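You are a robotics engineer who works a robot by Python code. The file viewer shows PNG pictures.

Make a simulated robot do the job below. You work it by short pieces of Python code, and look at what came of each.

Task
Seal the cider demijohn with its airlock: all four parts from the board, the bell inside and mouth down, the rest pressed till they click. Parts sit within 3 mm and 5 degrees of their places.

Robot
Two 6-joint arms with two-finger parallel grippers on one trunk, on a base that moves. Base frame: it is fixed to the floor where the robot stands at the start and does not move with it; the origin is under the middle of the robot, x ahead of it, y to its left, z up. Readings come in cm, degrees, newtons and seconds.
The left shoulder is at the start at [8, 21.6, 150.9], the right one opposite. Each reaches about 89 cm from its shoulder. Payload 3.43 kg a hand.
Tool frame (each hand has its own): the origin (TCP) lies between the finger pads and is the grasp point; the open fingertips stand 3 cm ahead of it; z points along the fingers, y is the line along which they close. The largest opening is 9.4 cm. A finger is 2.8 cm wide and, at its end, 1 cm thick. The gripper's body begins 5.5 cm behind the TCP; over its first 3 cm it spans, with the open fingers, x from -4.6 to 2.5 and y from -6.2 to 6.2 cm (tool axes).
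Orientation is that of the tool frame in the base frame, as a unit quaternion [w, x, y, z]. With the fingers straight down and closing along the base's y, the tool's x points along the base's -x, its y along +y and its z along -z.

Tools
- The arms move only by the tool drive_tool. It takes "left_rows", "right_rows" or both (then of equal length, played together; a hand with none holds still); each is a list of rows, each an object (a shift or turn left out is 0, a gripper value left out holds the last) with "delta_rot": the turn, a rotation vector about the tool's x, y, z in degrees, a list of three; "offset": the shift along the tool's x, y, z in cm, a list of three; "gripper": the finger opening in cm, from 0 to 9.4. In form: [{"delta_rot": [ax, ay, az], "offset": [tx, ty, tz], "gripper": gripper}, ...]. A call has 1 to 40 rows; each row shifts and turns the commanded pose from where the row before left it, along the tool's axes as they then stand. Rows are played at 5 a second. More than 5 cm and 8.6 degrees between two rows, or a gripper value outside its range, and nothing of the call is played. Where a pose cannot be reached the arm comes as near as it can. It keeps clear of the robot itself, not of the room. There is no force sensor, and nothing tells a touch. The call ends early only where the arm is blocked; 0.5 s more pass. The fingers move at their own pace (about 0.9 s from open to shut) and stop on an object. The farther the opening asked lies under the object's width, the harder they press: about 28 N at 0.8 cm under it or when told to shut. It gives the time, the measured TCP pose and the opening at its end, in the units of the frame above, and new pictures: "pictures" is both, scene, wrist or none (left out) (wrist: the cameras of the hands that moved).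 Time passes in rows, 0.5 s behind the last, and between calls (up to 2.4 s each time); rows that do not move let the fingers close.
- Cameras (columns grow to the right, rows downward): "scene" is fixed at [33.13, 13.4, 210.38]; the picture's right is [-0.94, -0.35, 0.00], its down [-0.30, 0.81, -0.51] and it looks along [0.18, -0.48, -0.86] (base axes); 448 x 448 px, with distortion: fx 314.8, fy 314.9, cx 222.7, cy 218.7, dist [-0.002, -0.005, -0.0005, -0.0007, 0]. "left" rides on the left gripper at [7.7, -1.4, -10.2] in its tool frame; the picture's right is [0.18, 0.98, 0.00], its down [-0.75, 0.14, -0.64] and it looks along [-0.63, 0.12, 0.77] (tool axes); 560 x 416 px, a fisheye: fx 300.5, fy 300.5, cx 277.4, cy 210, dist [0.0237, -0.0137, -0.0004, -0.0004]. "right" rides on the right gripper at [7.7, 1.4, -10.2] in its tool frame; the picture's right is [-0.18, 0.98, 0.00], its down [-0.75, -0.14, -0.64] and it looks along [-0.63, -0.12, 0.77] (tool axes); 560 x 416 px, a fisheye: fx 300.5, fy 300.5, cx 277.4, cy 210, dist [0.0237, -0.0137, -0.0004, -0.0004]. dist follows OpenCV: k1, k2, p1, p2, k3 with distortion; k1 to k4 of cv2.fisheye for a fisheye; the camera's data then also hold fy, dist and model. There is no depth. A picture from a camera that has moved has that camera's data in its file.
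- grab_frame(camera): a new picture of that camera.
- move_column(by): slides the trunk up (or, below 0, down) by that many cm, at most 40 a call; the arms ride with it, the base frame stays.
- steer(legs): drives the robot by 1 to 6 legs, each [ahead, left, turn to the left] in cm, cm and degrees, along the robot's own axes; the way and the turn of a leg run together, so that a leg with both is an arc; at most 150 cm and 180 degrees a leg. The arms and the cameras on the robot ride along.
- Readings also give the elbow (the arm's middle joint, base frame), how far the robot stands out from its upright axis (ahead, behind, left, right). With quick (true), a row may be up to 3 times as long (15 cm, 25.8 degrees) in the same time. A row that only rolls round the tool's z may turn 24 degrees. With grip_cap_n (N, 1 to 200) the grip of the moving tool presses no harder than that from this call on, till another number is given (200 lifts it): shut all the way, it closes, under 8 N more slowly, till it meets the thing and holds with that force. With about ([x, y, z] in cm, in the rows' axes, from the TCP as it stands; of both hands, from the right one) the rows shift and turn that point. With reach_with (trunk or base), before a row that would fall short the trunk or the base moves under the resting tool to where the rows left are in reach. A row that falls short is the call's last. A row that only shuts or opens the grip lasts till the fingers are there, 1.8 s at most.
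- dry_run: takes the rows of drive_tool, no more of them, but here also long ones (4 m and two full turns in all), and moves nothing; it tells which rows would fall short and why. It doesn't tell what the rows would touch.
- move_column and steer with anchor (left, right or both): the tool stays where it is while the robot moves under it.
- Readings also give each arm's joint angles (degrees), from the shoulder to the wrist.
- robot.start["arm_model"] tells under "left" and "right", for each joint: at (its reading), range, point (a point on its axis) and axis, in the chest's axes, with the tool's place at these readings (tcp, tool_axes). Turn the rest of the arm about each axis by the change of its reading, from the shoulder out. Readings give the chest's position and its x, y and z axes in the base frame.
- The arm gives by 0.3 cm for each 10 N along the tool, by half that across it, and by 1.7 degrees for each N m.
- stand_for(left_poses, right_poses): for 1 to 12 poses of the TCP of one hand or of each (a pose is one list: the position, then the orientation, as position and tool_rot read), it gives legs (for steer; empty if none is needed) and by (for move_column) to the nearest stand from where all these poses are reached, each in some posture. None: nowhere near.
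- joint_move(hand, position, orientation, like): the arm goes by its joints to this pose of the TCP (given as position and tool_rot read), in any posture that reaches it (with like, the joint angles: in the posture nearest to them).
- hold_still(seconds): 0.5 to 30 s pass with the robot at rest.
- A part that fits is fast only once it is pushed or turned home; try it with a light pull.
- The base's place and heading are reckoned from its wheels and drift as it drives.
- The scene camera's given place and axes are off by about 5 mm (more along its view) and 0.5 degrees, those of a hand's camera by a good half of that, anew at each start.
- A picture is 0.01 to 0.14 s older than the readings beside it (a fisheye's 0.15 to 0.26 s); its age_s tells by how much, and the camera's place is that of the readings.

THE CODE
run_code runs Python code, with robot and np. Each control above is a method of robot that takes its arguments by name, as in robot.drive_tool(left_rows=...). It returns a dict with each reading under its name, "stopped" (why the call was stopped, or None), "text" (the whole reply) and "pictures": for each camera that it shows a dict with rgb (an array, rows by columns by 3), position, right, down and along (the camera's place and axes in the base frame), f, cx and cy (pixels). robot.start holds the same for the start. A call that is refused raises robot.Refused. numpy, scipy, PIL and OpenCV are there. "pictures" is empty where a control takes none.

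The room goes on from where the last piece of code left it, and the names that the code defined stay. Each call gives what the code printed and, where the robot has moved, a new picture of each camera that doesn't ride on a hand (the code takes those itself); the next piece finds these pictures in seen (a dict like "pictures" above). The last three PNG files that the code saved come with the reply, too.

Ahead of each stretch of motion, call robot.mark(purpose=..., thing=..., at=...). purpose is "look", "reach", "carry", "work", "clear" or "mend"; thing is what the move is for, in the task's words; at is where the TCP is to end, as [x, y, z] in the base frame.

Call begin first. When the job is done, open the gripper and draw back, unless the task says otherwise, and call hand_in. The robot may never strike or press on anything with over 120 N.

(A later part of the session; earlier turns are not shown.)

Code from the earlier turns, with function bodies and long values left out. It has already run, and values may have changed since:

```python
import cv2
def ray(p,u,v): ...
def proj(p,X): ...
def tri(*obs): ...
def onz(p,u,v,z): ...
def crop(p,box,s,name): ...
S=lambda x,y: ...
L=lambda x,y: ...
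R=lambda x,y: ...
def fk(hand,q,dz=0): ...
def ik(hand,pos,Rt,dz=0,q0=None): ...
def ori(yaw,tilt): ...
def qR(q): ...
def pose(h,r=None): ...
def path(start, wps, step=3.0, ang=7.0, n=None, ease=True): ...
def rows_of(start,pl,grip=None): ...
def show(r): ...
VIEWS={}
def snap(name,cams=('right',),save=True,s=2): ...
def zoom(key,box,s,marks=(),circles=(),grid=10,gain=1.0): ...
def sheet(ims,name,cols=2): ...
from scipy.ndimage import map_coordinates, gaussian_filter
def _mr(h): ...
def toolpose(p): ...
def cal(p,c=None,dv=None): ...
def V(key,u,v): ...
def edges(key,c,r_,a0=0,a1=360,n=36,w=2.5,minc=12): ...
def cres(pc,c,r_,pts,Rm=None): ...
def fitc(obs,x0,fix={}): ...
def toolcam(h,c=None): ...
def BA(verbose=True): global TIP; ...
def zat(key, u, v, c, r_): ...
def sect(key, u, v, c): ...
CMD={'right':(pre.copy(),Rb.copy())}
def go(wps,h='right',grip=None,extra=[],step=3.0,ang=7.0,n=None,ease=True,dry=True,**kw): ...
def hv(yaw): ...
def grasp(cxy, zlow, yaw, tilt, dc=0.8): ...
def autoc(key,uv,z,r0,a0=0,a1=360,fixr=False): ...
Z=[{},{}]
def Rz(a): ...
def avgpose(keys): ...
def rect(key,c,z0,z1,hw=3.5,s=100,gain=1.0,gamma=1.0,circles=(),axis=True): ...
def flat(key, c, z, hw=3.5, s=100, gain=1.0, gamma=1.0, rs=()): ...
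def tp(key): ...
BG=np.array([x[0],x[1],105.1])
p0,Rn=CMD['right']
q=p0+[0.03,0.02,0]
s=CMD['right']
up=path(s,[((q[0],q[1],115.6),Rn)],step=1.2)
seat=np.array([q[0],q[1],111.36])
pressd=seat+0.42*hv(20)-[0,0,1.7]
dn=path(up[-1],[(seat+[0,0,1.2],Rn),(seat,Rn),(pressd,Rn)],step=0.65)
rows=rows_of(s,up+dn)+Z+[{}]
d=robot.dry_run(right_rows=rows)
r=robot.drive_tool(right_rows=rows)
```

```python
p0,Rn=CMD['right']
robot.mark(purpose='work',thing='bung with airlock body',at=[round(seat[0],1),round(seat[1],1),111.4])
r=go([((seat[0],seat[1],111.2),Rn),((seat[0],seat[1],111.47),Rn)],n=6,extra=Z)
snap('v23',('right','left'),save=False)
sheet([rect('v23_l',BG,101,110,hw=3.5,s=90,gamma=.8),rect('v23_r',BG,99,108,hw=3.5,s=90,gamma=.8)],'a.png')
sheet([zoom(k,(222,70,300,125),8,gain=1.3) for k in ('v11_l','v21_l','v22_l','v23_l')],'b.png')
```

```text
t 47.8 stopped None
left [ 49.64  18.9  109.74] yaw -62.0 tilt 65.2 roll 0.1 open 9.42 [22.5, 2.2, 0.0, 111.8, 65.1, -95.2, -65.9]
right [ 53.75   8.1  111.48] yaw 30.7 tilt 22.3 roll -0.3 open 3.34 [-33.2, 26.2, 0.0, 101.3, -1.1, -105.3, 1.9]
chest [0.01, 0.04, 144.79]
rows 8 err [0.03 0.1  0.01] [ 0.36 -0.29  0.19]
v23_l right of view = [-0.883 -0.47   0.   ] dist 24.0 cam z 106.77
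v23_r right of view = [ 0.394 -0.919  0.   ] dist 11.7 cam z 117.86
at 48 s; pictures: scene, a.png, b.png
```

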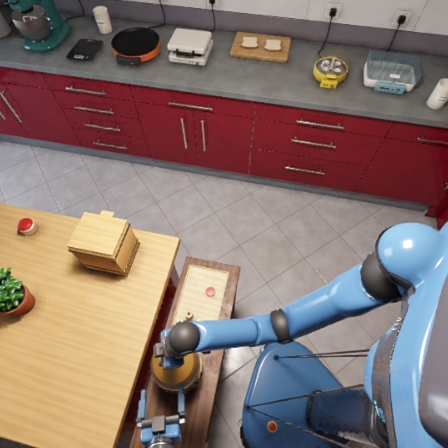

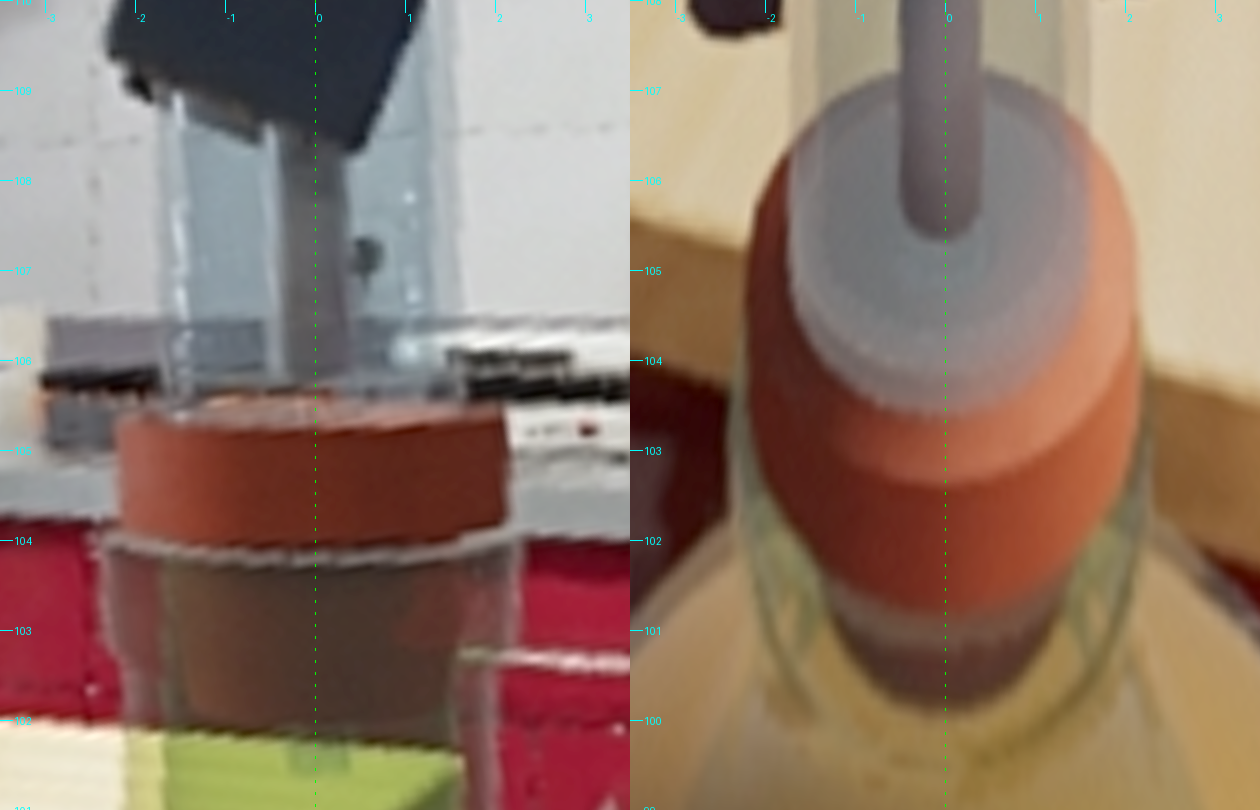

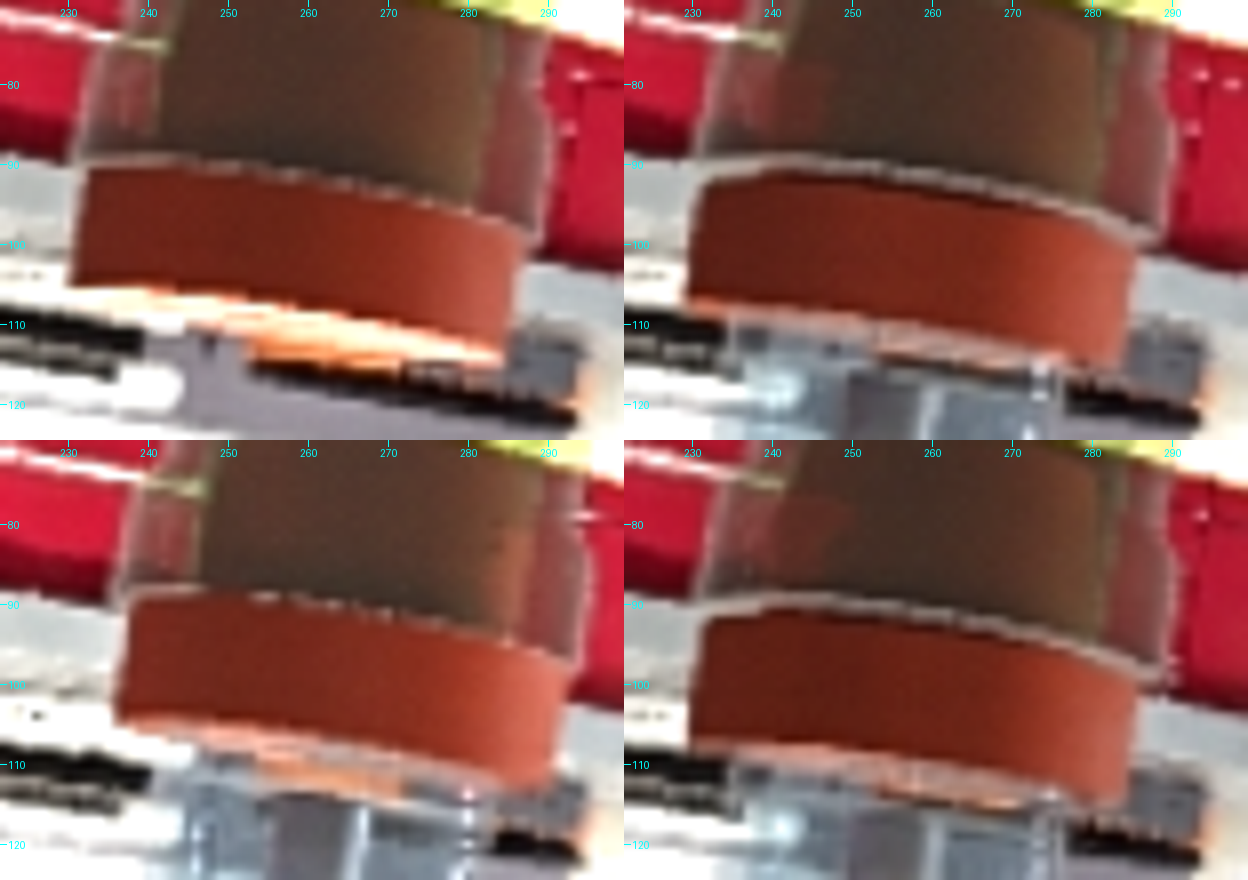

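```python
def shift(k0,k1,box):
    f=lambda k:gaussian_filter(cv2.cvtColor(VIEWS[k]['rgb'],cv2.COLOR_RGB2GRAY).astype(np.float32),1.0)[box[1]:box[3],box[0]:box[2]].copy()
    w=np.eye(2,3,dtype=np.float32)
    try: _,w=cv2.findTransformECC(f(k0),f(k1),w,cv2.MOTION_TRANSLATION,(3,200,1e-6),None,1)
    except Exception as e: return np.array([np.nan,np.nan])
    return w[:,2].round(2)
for k in [k for k in VIEWS if k.endswith('_l') and k not in('v0_l','v1_l')]:
    print(k,'box',shift('v11_l',k,(310,65,410,140)),'jar',shift('v11_l',k,(240,15,320,65)),'pot',shift('v11_l',k,(470,110,535,170)),'bung',shift('v11_l',k,(236,86,282,112)))
sheet([zoom(k,(222,70,300,125),8,gain=1.3) for k in ('v8_l','v9_l','v10_l','v11_l','v16_l','v17_l')],'b.png')
```

```text
v2_l box [-1.52  0.89] jar [-0.89  0.71] pot [-1.74  1.47] bung [ 7.96 -9.16]
v3b_l box [ 0.66 -0.34] jar [ 2.81 -0.37] pot [-0.09 -0.77] bung [36.21 -6.23]
v6_l box [ 0.13 -0.05] jar [ 0.13 -0.02] pot [ 0.13 -0.05] bung [ 9.47 -9.79]
v7_l box [-0.07 -0.02] jar [-0.22  0.03] pot [-0.04  0.02] bung [ 9.04 -9.79]
v8_l box [ 0.5  -0.36] jar [ 0.83 -0.39] pot [ 0.32 -0.42] bung [nan nan]
v9_l box [ 0.85 -0.51] jar [ 2.04 -0.55] pot [ 0.73 -0.77] bung [nan nan]
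v10_l box [-0.13  0.03] jar [-0.62  0.04] pot [-0.12  0.23] bung [nan nan]
v11_l box [ 0. -0.] jar [-0.  0.] pot [-0. -0.] bung [-0.  0.]
v14_l box [ 0.03 -0.13] jar [ 0.05 -0.08] pot [-0.03 -0.12] bung [-0.39 -0.08]
v15_l box [ 0.1  -0.01] jar [ 0.08 -0.01] pot [ 0.08 -0.01] bung [-0.83  0.04]
v16_l box [ 0.24 -0.18] jar [ 0.22 -0.18] pot [ 0.22 -0.21] bung [-4.6  -0.46]
v17_l box [ 0.61 -0.47] jar [ 1.65 -0.53] pot [ 0.46 -0.72] bung [-1.21 -0.55]
v18_l box [-0.01 -0.1 ] jar [-0.24 -0.2 ] pot [ 0.05 -0.07] bung [2.1  5.44]
v19_l box [ 0.05 -0.04] jar [ 0.02 -0.11] pot [ 0.08 -0.04] bung [nan nan]
v20_l box [ 0.67 -0.43] jar [ 1.64 -0.52] pot [ 0.58 -0.65] bung [-1.34 -0.58]
v21_l box [-0.05 -0.14] jar [-0.2  -0.24] pot [-0.03 -0.12] bung [-2.92  2.17]
v22_l box [ 1.58 -0.77] jar [ 3.78 -0.86] pot [ 0.97 -1.11] bung [ 2.68 -0.67]
v23_l box [ 0.07 -0.27] jar [-0.06 -0.38] pot [ 0.14 -0.23] bung [-1.3   1.73]
at 48 s; pictures: b.png
```

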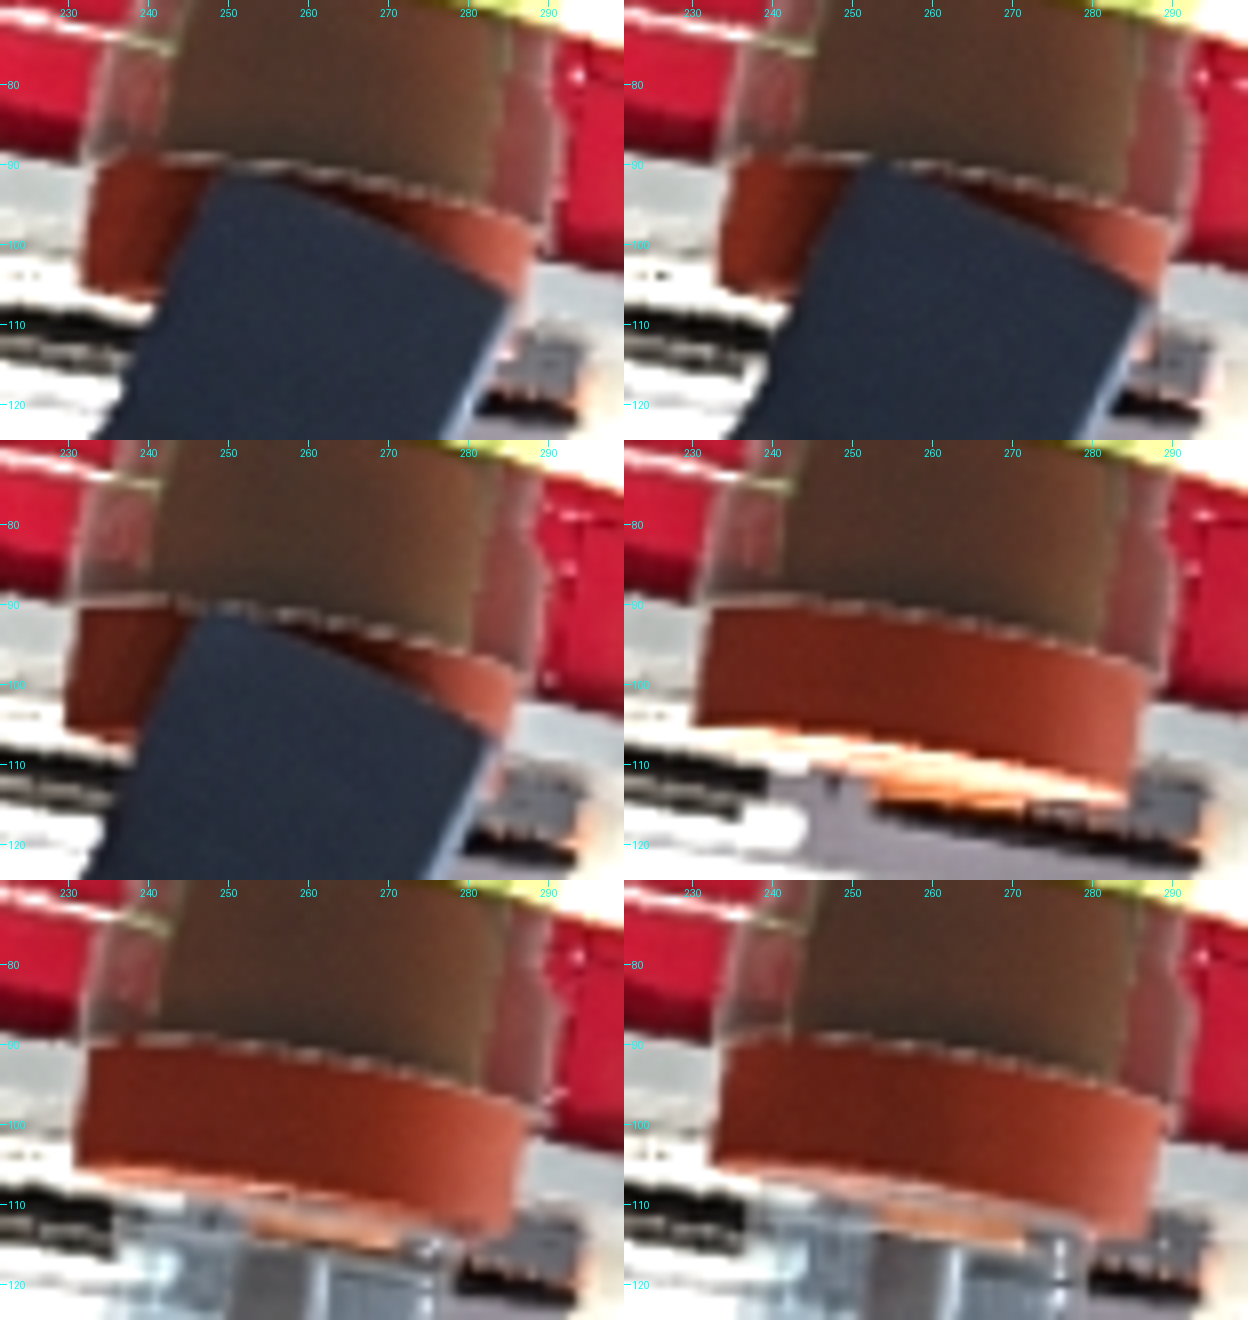

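```python
p0,Rn=CMD['right']
robot.mark(purpose='mend',thing='bung',at=[53.8,8.0,107.3])
r=go([(p0-[0,0,0.2],Rn)],n=1,grip=6.0,extra=[{}])
Rf=ori(31,16); Gf=np.array([53.8,8.0,107.33])
r=go([(Gf,Rf)],step=1.2,extra=Z)
snap('v24',('right','left'),save=False)
sheet([rect('v24_l',BG,101,113,hw=3.5,s=80,gamma=.8),rect('v24_r',BG,100,112,hw=3.5,s=80,gamma=.8)],'a.png')
```

```text
t 48.8 stopped None
left [ 49.66  18.9  109.69] yaw -61.9 tilt 65.2 roll 0.0 open 9.42 [22.5, 2.2, 0.0, 111.7, 65.1, -95.1, -66.0]
right [ 53.8    7.96 110.94] yaw 30.8 tilt 22.1 roll -0.1 open 6.0 [-33.3, 25.9, 0.0, 101.3, -1.1, -105.0, 1.9]
chest [0.05, 0.04, 144.78]
rows 2 err [ 0.08 -0.04 -0.33] [ 0.17 -0.1   0.12]
t 50.0 stopped None
left [ 49.65  18.89 109.7 ] yaw -61.9 tilt 65.3 roll 0.1 open 9.42 [22.5, 2.2, 0.0, 111.7, 65.1, -95.1, -66.0]
right [ 54.07   7.86 107.31] yaw 30.8 tilt 16.0 roll 0.0 open 6.0 [-33.0, 26.9, 0.0, 93.4, -0.6, -104.3, 2.0]
chest [0.03, 0.03, 144.79]
rows 6 err [ 0.27 -0.14 -0.02] [0.05 0.02 0.2 ]
v24_l right of view = [-0.883 -0.47   0.   ] dist 23.9 cam z 106.72
v24_r right of view = [ 0.405 -0.914  0.   ] dist 10.8 cam z 114.99
at 50 s; pictures: scene, a.png
```

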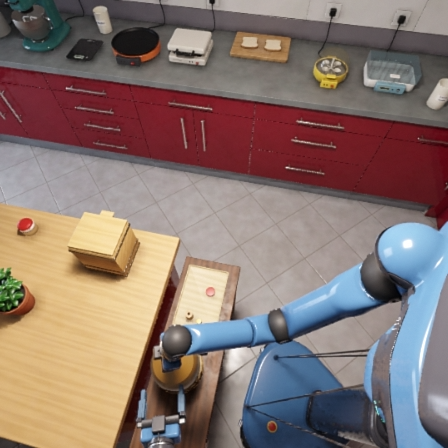

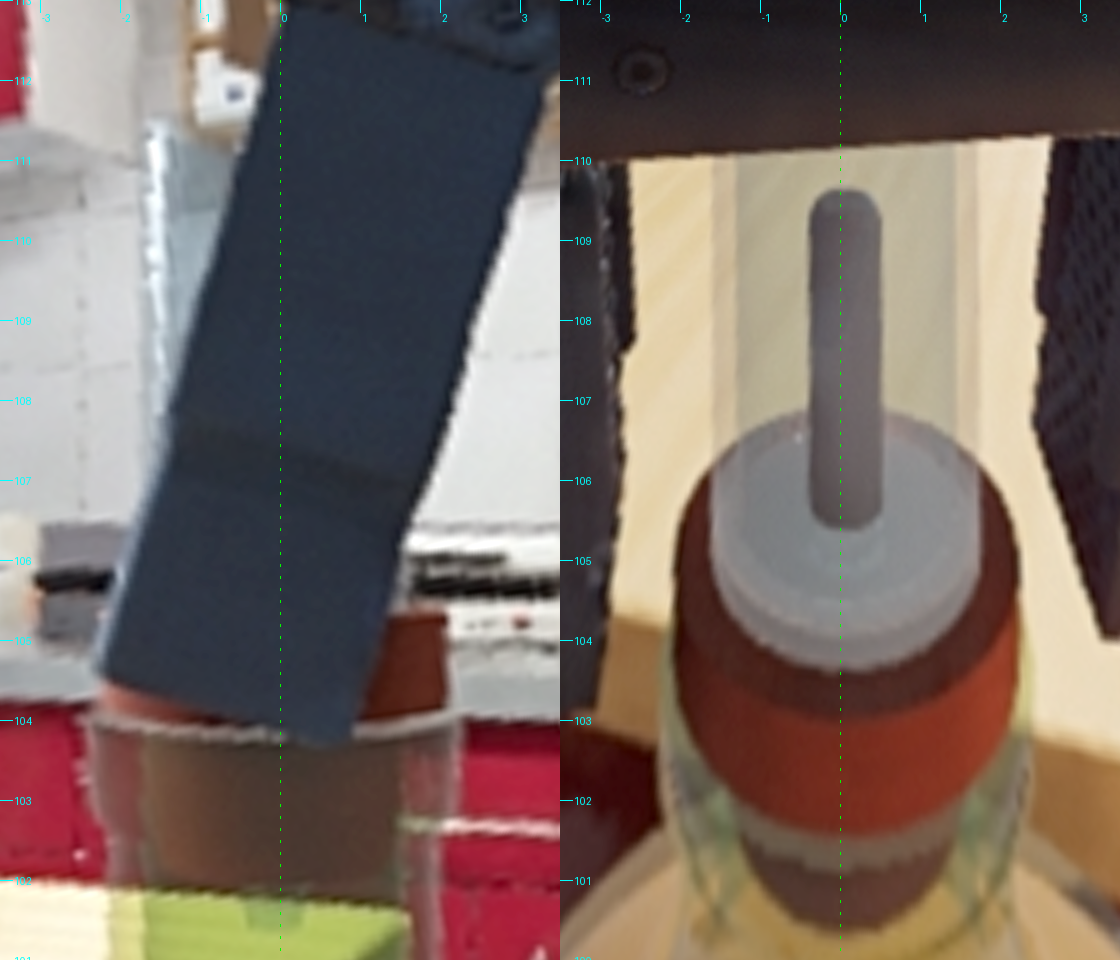

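```python
sheet([zoom(k,(222,75,300,120),9,gain=1.3) for k in ('v11_l','v24_l','v10_l','v23_l')],'b.png')
sheet([rect(k,BG,100,104.5,hw=2.8,s=120,gamma=.7) for k in ('v9_r','v10_r','v24_r')],'a.png',3)
print(shift('v11_l','v24_l',(240,15,320,65)))
```

```text
v9_r right of view = [ 0.393 -0.919  0.   ] dist 11.0 cam z 114.77
v10_r right of view = [ 0.394 -0.919  0.   ] dist 10.9 cam z 114.92
v24_r right of view = [ 0.405 -0.914  0.   ] dist 10.8 cam z 114.99
[-0.04 -0.15]
at 50 s; pictures: b.png
```

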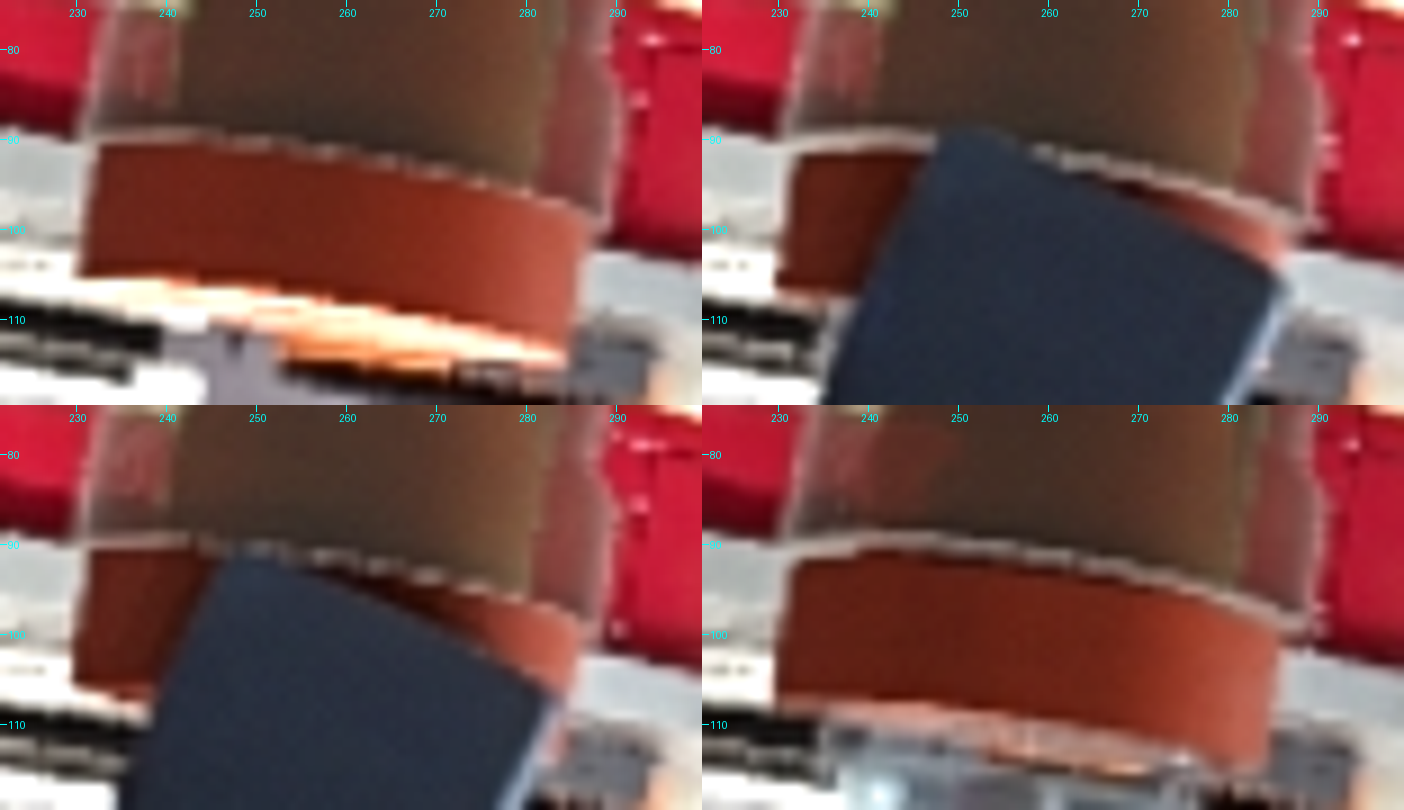

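```python
p0,Rf=CMD['right']; Gf=p0+[-0.2,0.0,0.12]
r=go([(Gf,Rf)],n=1,extra=[{'gripper':0.0}])
r=go([(Gf+[0,0,6.0],Rf)],step=1.5,extra=Z)
snap('v25',('right','left'),save=False)
sheet([rect('v25_l',BG,101,114,hw=3.5,s=80,gamma=.8),rect('v25_r',BG,99,112,hw=3.5,s=80,gamma=.8)],'a.png')
print(shift('v11_l','v25_l',(240,15,320,65)))
```

```text
t 51.4 stopped None
left [ 49.65  18.89 109.7 ] yaw -61.9 tilt 65.3 roll 0.1 open 9.42 [22.5, 2.2, 0.0, 111.7, 65.1, -95.1, -66.0]
right [ 53.71   7.96 107.35] yaw 30.8 tilt 15.9 roll 0.0 open 4.2 [-33.1, 26.8, 0.0, 93.7, -0.6, -104.6, 2.1]
chest [0.03, 0.03, 144.79]
rows 2 err [ 0.11 -0.04 -0.1 ] [0.02 0.13 0.2 ]
t 52.9 stopped None
left [ 49.57  18.74 109.65] yaw -61.8 tilt 65.2 roll 0.1 open 9.42 [22.5, 2.2, 0.0, 111.7, 65.1, -95.1, -66.0]
right [ 53.74   7.8  113.23] yaw 30.8 tilt 15.9 roll 0.0 open 4.2 [-33.0, 31.1, 0.0, 98.3, -0.6, -113.5, 1.9]
chest [0.04, 0.05, 144.79]
rows 7 err [ 0.14 -0.2  -0.22] [0.02 0.13 0.2 ]
v25_l right of view = [-0.881 -0.473  0.   ] dist 23.9 cam z 106.7
v25_r right of view = [ 0.402 -0.916  0.   ] dist 11.0 cam z 120.9
[-0.04 -0.05]
at 53 s; pictures: scene, a.png
```

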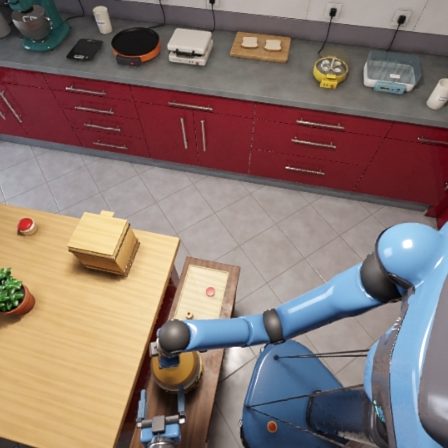

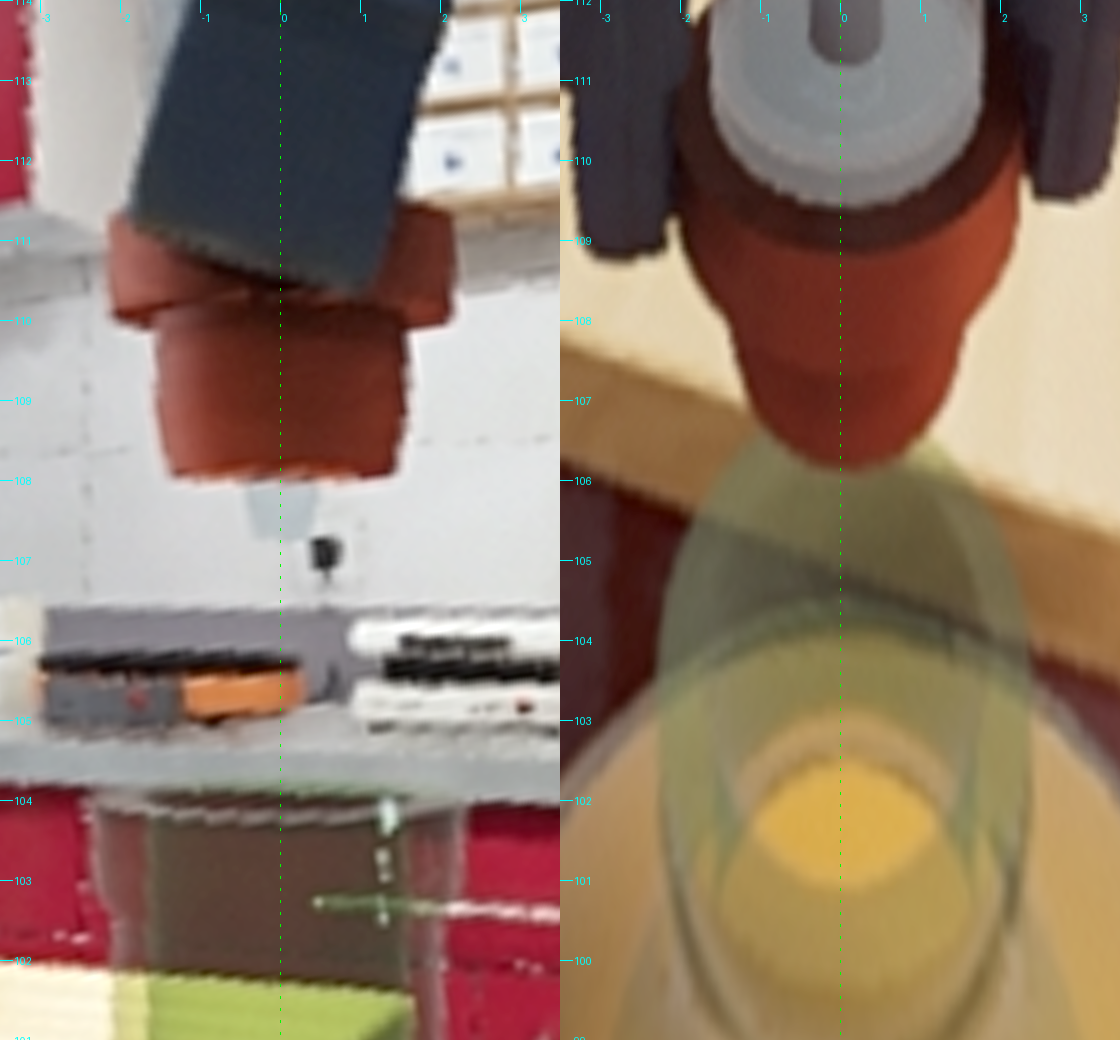

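```python
p0,Rf=CMD['right']; seat=p0+[0.02,0.09,-6.1]
robot.mark(purpose='work',thing='bung',at=list(seat.round(1)))
r=go([(seat+[0,0,2.6],Rf),(seat,Rf),(seat+0.15*hv(20)-[0,0,1.15],Rf)],step=0.7,extra=Z)
snap('v26',('right','left'),save=False)
print(shift('v11_l','v26_l',(240,15,320,65)))
sheet([rect('v26_l',BG,101,110,hw=3.5,s=90,gamma=.8),rect('v26_r',BG,99,108,hw=3.5,s=90,gamma=.8)],'a.png')
```

```text
t 56.0 stopped None
left [ 49.53  18.82 109.73] yaw -61.9 tilt 65.1 roll 0.1 open 9.42 [22.5, 2.2, 0.0, 111.7, 65.1, -95.1, -66.1]
right [ 53.77   8.14 107.4 ] yaw 30.8 tilt 16.3 roll -0.3 open 4.2 [-33.2, 26.8, 0.0, 93.3, -1.0, -103.9, 2.1]
chest [-0.21, -0.1, 144.86]
rows 15 err [ 0.01 -0.    1.2 ] [ 0.35 -0.26  0.13]
[ 2.22 -0.61]
v26_l right of view = [-0.879 -0.477  0.   ] dist 24.0 cam z 106.76
v26_r right of view = [ 0.378 -0.926  0.   ] dist 11.0 cam z 114.91
at 56 s; pictures: scene, a.png
```

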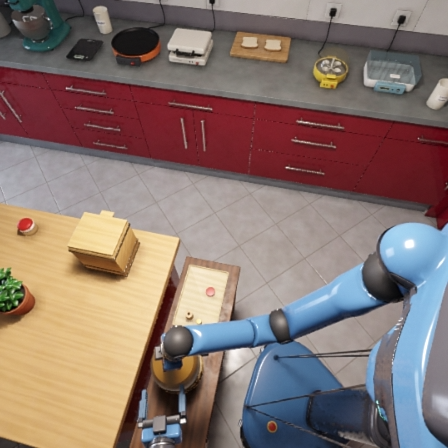

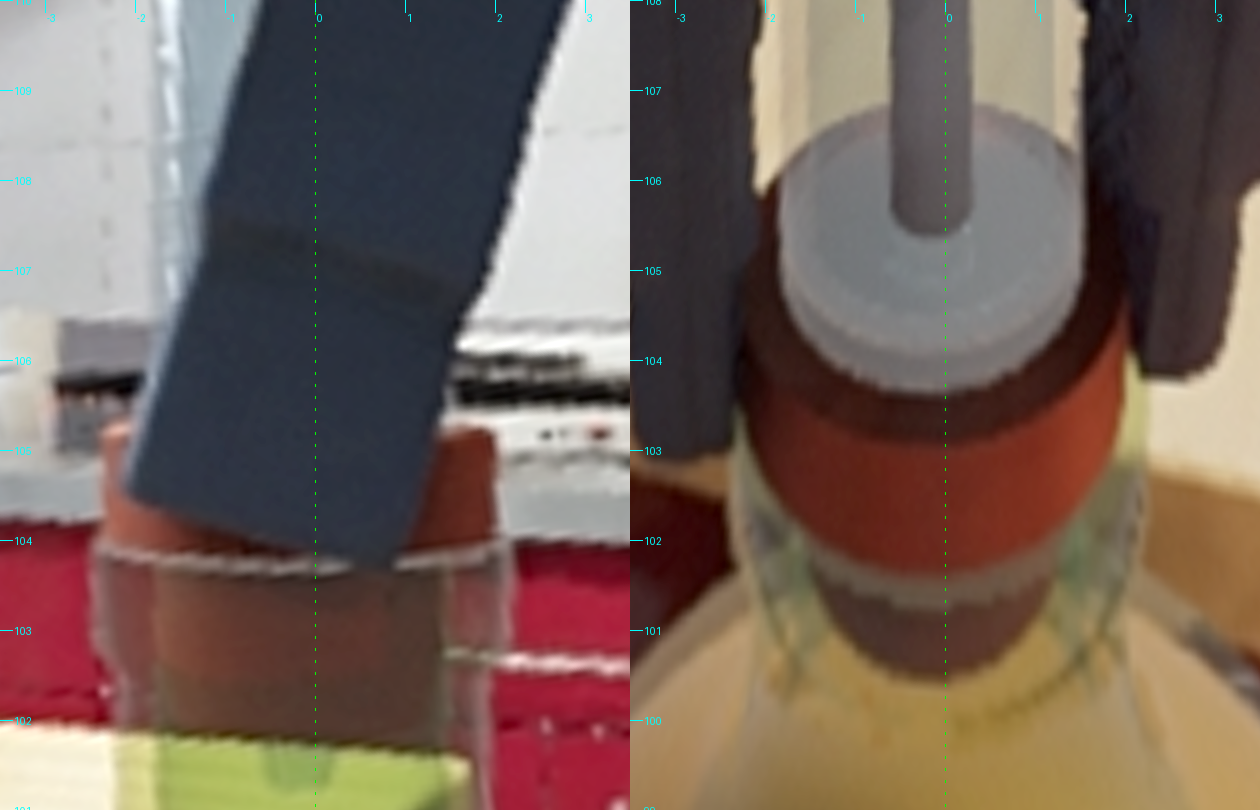

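```python
sheet([zoom(k,(222,75,300,120),9,gain=1.3) for k in ('v9_l','v26_l')]+[zoom(k,(215,110,340,180),5.6,gain=1.6) for k in ('v9_r','v26_r')],'b.png')
for k in ('v9_r','v10_r','v24_r','v26_r'):
    T,Rm=tp(k); print(k,T.round(2),'corner',(T+Rm@np.array([1.36,0,3])).round(2))
```

```text
v9_r [ 53.8    8.   107.26] corner [ 53.43   7.77 103.99]
v10_r [ 53.8    7.98 107.25] corner [ 53.39   7.73 103.99]
v24_r [ 53.99   7.92 107.33] corner [ 53.58   7.67 104.07]
v26_r [ 53.72   8.09 107.3 ] corner [ 53.33   7.84 104.04]
at 56 s; pictures: b.png
```

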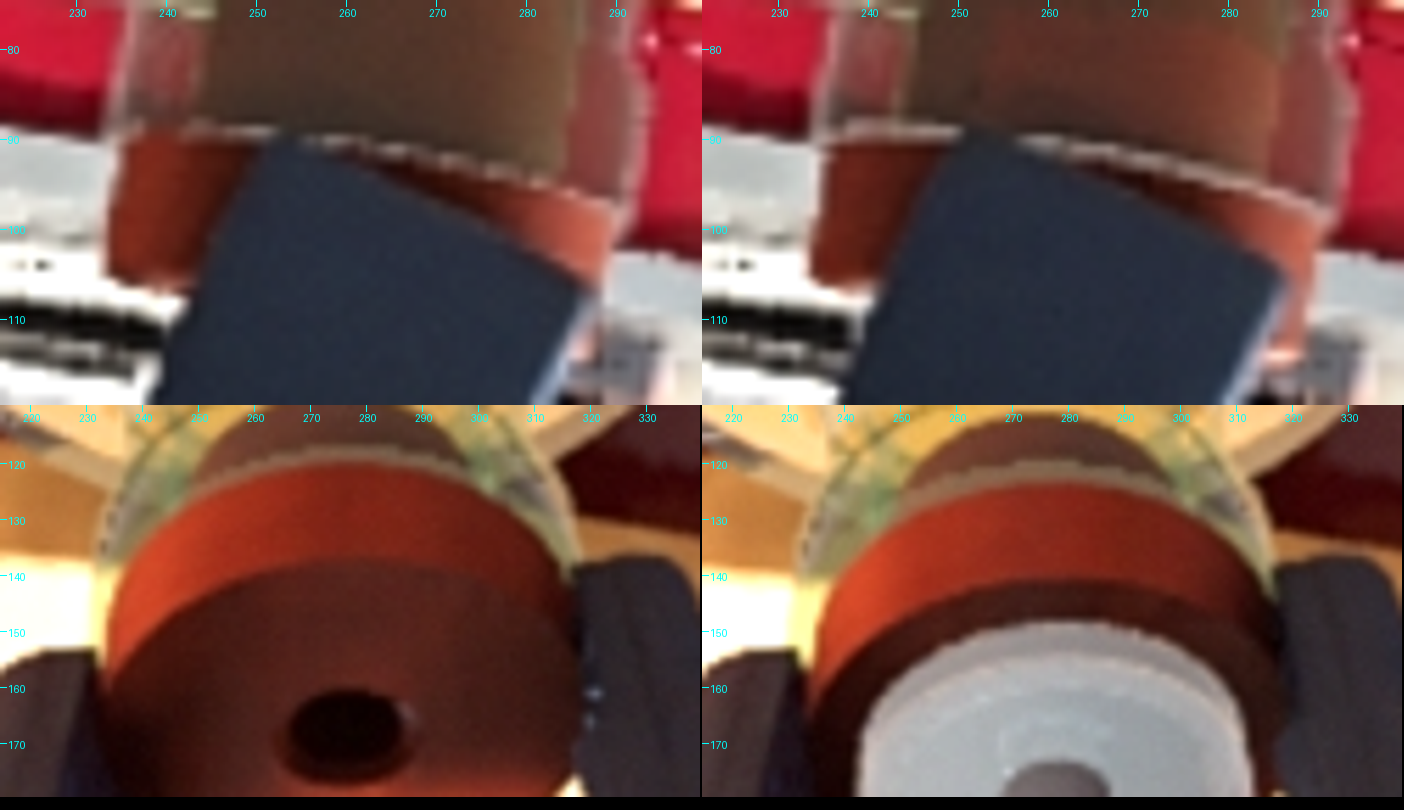

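```python
p0,Rf=CMD['right']
r=go([(seat-[0,0,0.05],Rf),(seat+[0,0,0.22],Rf)],n=5,extra=Z)
snap('v27',('right','left'),save=False)
print(shift('v11_l','v27_l',(240,15,320,65)))
sheet([zoom(k,(222,75,300,120),9,gain=1.3) for k in ('v10_l','v27_l')]+[zoom(k,(215,110,340,180),5.6,gain=1.6) for k in ('v10_r','v27_r')],'b.png')
```

```text
t 57.5 stopped None
left [ 49.74  18.72 109.69] yaw -62.0 tilt 65.1 roll -0.0 open 9.42 [22.5, 2.2, 0.0, 111.8, 65.1, -95.2, -66.0]
right [ 53.72   7.98 107.39] yaw 30.7 tilt 15.8 roll -0.2 open 4.2 [-33.2, 26.9, 0.0, 93.7, -0.8, -104.9, 2.2]
chest [-0.04, 0.01, 144.84]
rows 7 err [ 0.1  -0.11 -0.18] [0.25 0.19 0.28]
[-0.28 -0.18]
at 58 s; pictures: scene, b.png
```

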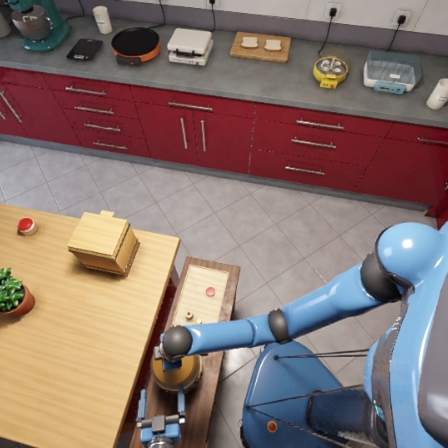

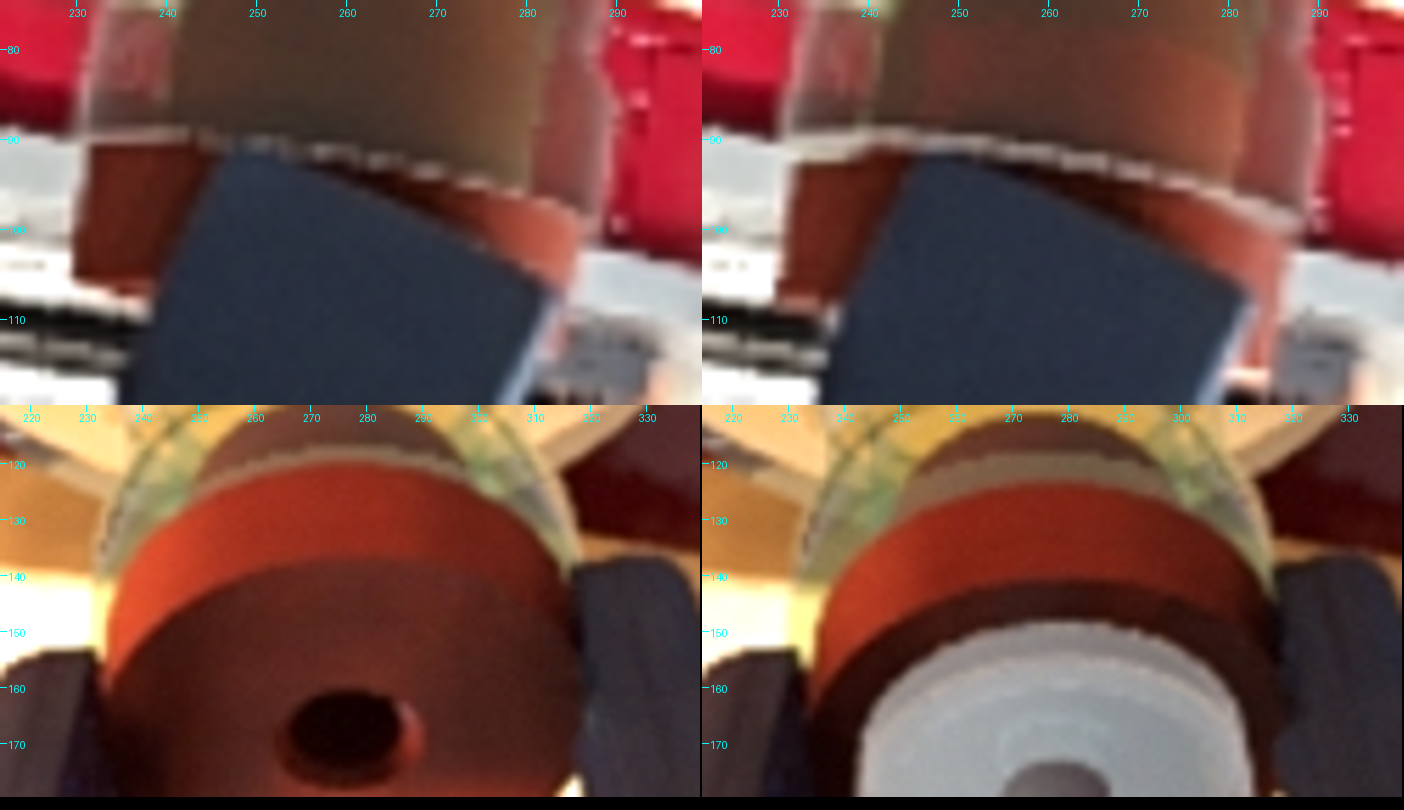

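```python
p0,Rf=CMD['right']
r=go([(p0+[0,0,0.17],Rf)],n=2,extra=Z)
snap('v28',('right','left'),save=False)
print(shift('v11_l','v28_l',(240,15,320,65)))
sheet([zoom(k,(222,75,300,120),9,gain=1.3) for k in ('v27_l','v28_l')]+[zoom(k,(215,110,340,180),5.6,gain=1.6) for k in ('v27_r','v28_r')],'b.png')
```

```text
t 58.4 stopped None
left [ 49.74  18.72 109.67] yaw -62.0 tilt 65.1 roll -0.0 open 9.42 [22.5, 2.2, 0.0, 111.7, 65.1, -95.1, -66.0]
right [ 53.76   8.14 107.55] yaw 30.7 tilt 15.6 roll -0.1 open 4.2 [-33.3, 27.0, 0.0, 93.8, -0.9, -105.1, 2.2]
chest [-0.04, 0.01, 144.85]
rows 4 err [ 0.14  0.05 -0.19] [0.19 0.41 0.29]
[ 0.09 -0.08]
at 58 s; pictures: scene, b.png
```

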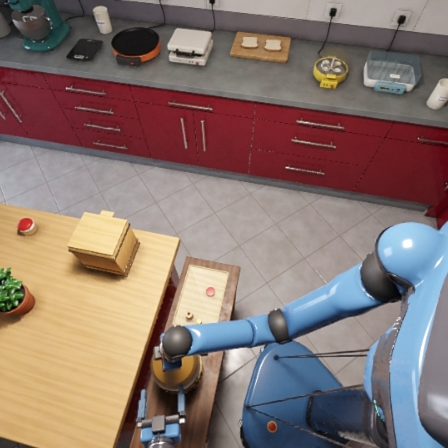

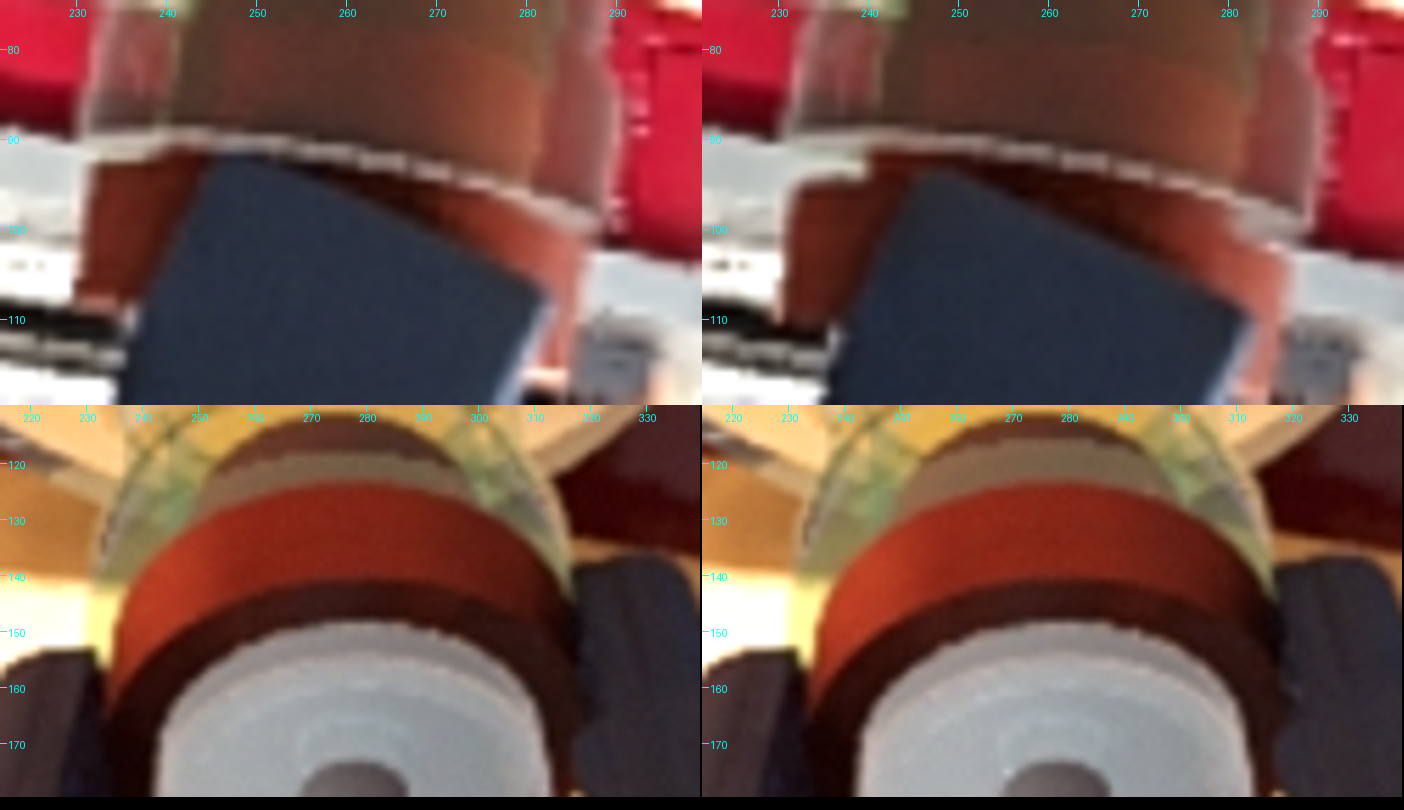

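```python
p0,Rf=CMD['right']
robot.mark(purpose='mend',thing='bung',at=list((p0+[0.17,0.1,0.05]).round(1)))
r=robot.drive_tool(right_rows=[{'gripper':5.0}])
Gf=p0+0.2*hv(31)+[0,0,0.05]
r=go([(Gf,Rf)],n=1,extra=[{'gripper':0.0}])
snap('v29',('right','left'),save=False)
r=go([(Gf+[0,0,5.9],Rf)],step=1.5,extra=Z)
snap('v30',('right','left'),save=False)
sheet([rect('v29_l',BG,101,114,hw=3.5,s=70,gamma=.8),rect('v30_l',BG,101,114,hw=3.5,s=70,gamma=.8),rect('v30_r',BG,99,112,hw=3.5,s=70,gamma=.8)],'a.png',3)
```

```text
t 60.5 stopped None
left [ 49.72  18.76 109.65] yaw -61.9 tilt 65.2 roll -0.0 open 9.42 [22.5, 2.2, 0.0, 111.7, 65.1, -95.1, -66.0]
right [ 54.03   8.22 107.57] yaw 30.7 tilt 16.1 roll -0.4 open 4.21 [-33.4, 27.2, 0.0, 93.5, -1.2, -104.6, 2.0]
chest [0.02, -0.12, 144.88]
rows 2 err [ 0.24  0.03 -0.22] [ 0.43 -0.11  0.14]
t 62.0 stopped None
left [ 49.76  18.88 109.58] yaw -61.9 tilt 65.3 roll 0.1 open 9.42 [22.5, 2.2, 0.0, 111.7, 65.1, -95.1, -66.0]
right [ 54.01   8.25 113.47] yaw 30.8 tilt 16.2 roll -0.3 open 4.19 [-33.3, 31.7, 0.0, 97.7, -1.1, -113.3, 1.8]
chest [0.04, -0.01, 144.81]
rows 7 err [ 0.22  0.06 -0.22] [ 0.32 -0.15  0.13]
v29_l right of view = [-0.882 -0.472  0.   ] dist 23.9 cam z 106.72
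v30_l right of view = [-0.883 -0.47   0.   ] dist 23.9 cam z 106.67
v30_r right of view = [ 0.38  -0.925  0.   ] dist 10.6 cam z 121.11
at 62 s; pictures: scene, a.png
```

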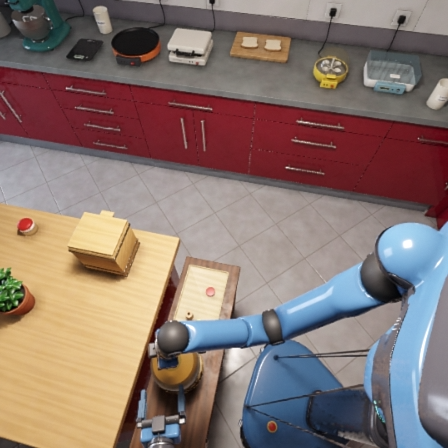

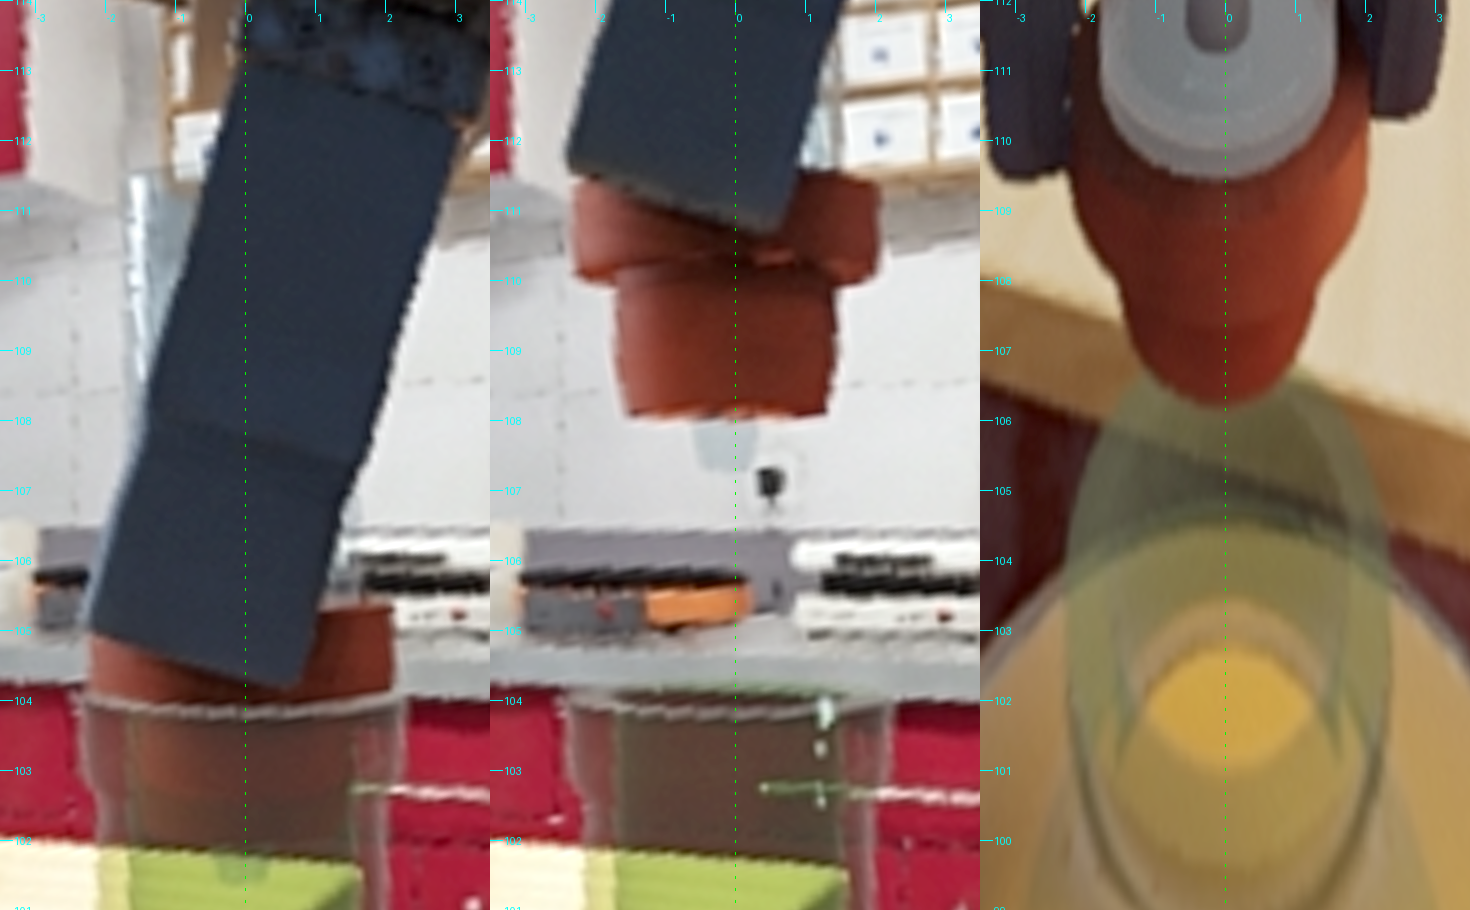

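```python
p0,Rf=CMD['right']; seat=p0+[0.0,-0.13,-6.12]
robot.mark(purpose='work',thing='bung',at=list(seat.round(1)))
r=go([(seat+[0,0,2.6],Rf),(seat,Rf),(seat+0.08*hv(20)-[0,0,1.15],Rf)],step=0.7,extra=Z)
snap('v31',('right','left'),save=False)
print(shift('v11_l','v31_l',(240,15,320,65)))
sheet([zoom(k,(222,75,300,120),9,gain=1.3) for k in ('v9_l','v31_l')]+[zoom(k,(215,100,340,170),5.6,gain=1.6) for k in ('v9_r','v31_r')],'b.png')
```

```text
t 65.1 stopped None
left [ 49.6   18.72 109.66] yaw -61.9 tilt 65.1 roll 0.1 open 9.42 [22.5, 2.2, 0.0, 111.7, 65.1, -95.1, -66.1]
right [ 53.99   8.01 107.33] yaw 31.1 tilt 17.1 roll -0.3 open 4.18 [-33.1, 26.5, 0.0, 93.7, -0.9, -103.3, 1.6]
chest [-0.16, -0.07, 144.95]
rows 15 err [ 0.12 -0.08  0.91] [ 0.29 -1.09 -0.23]
[ 1.23 -0.34]
at 65 s; pictures: scene, b.png
```

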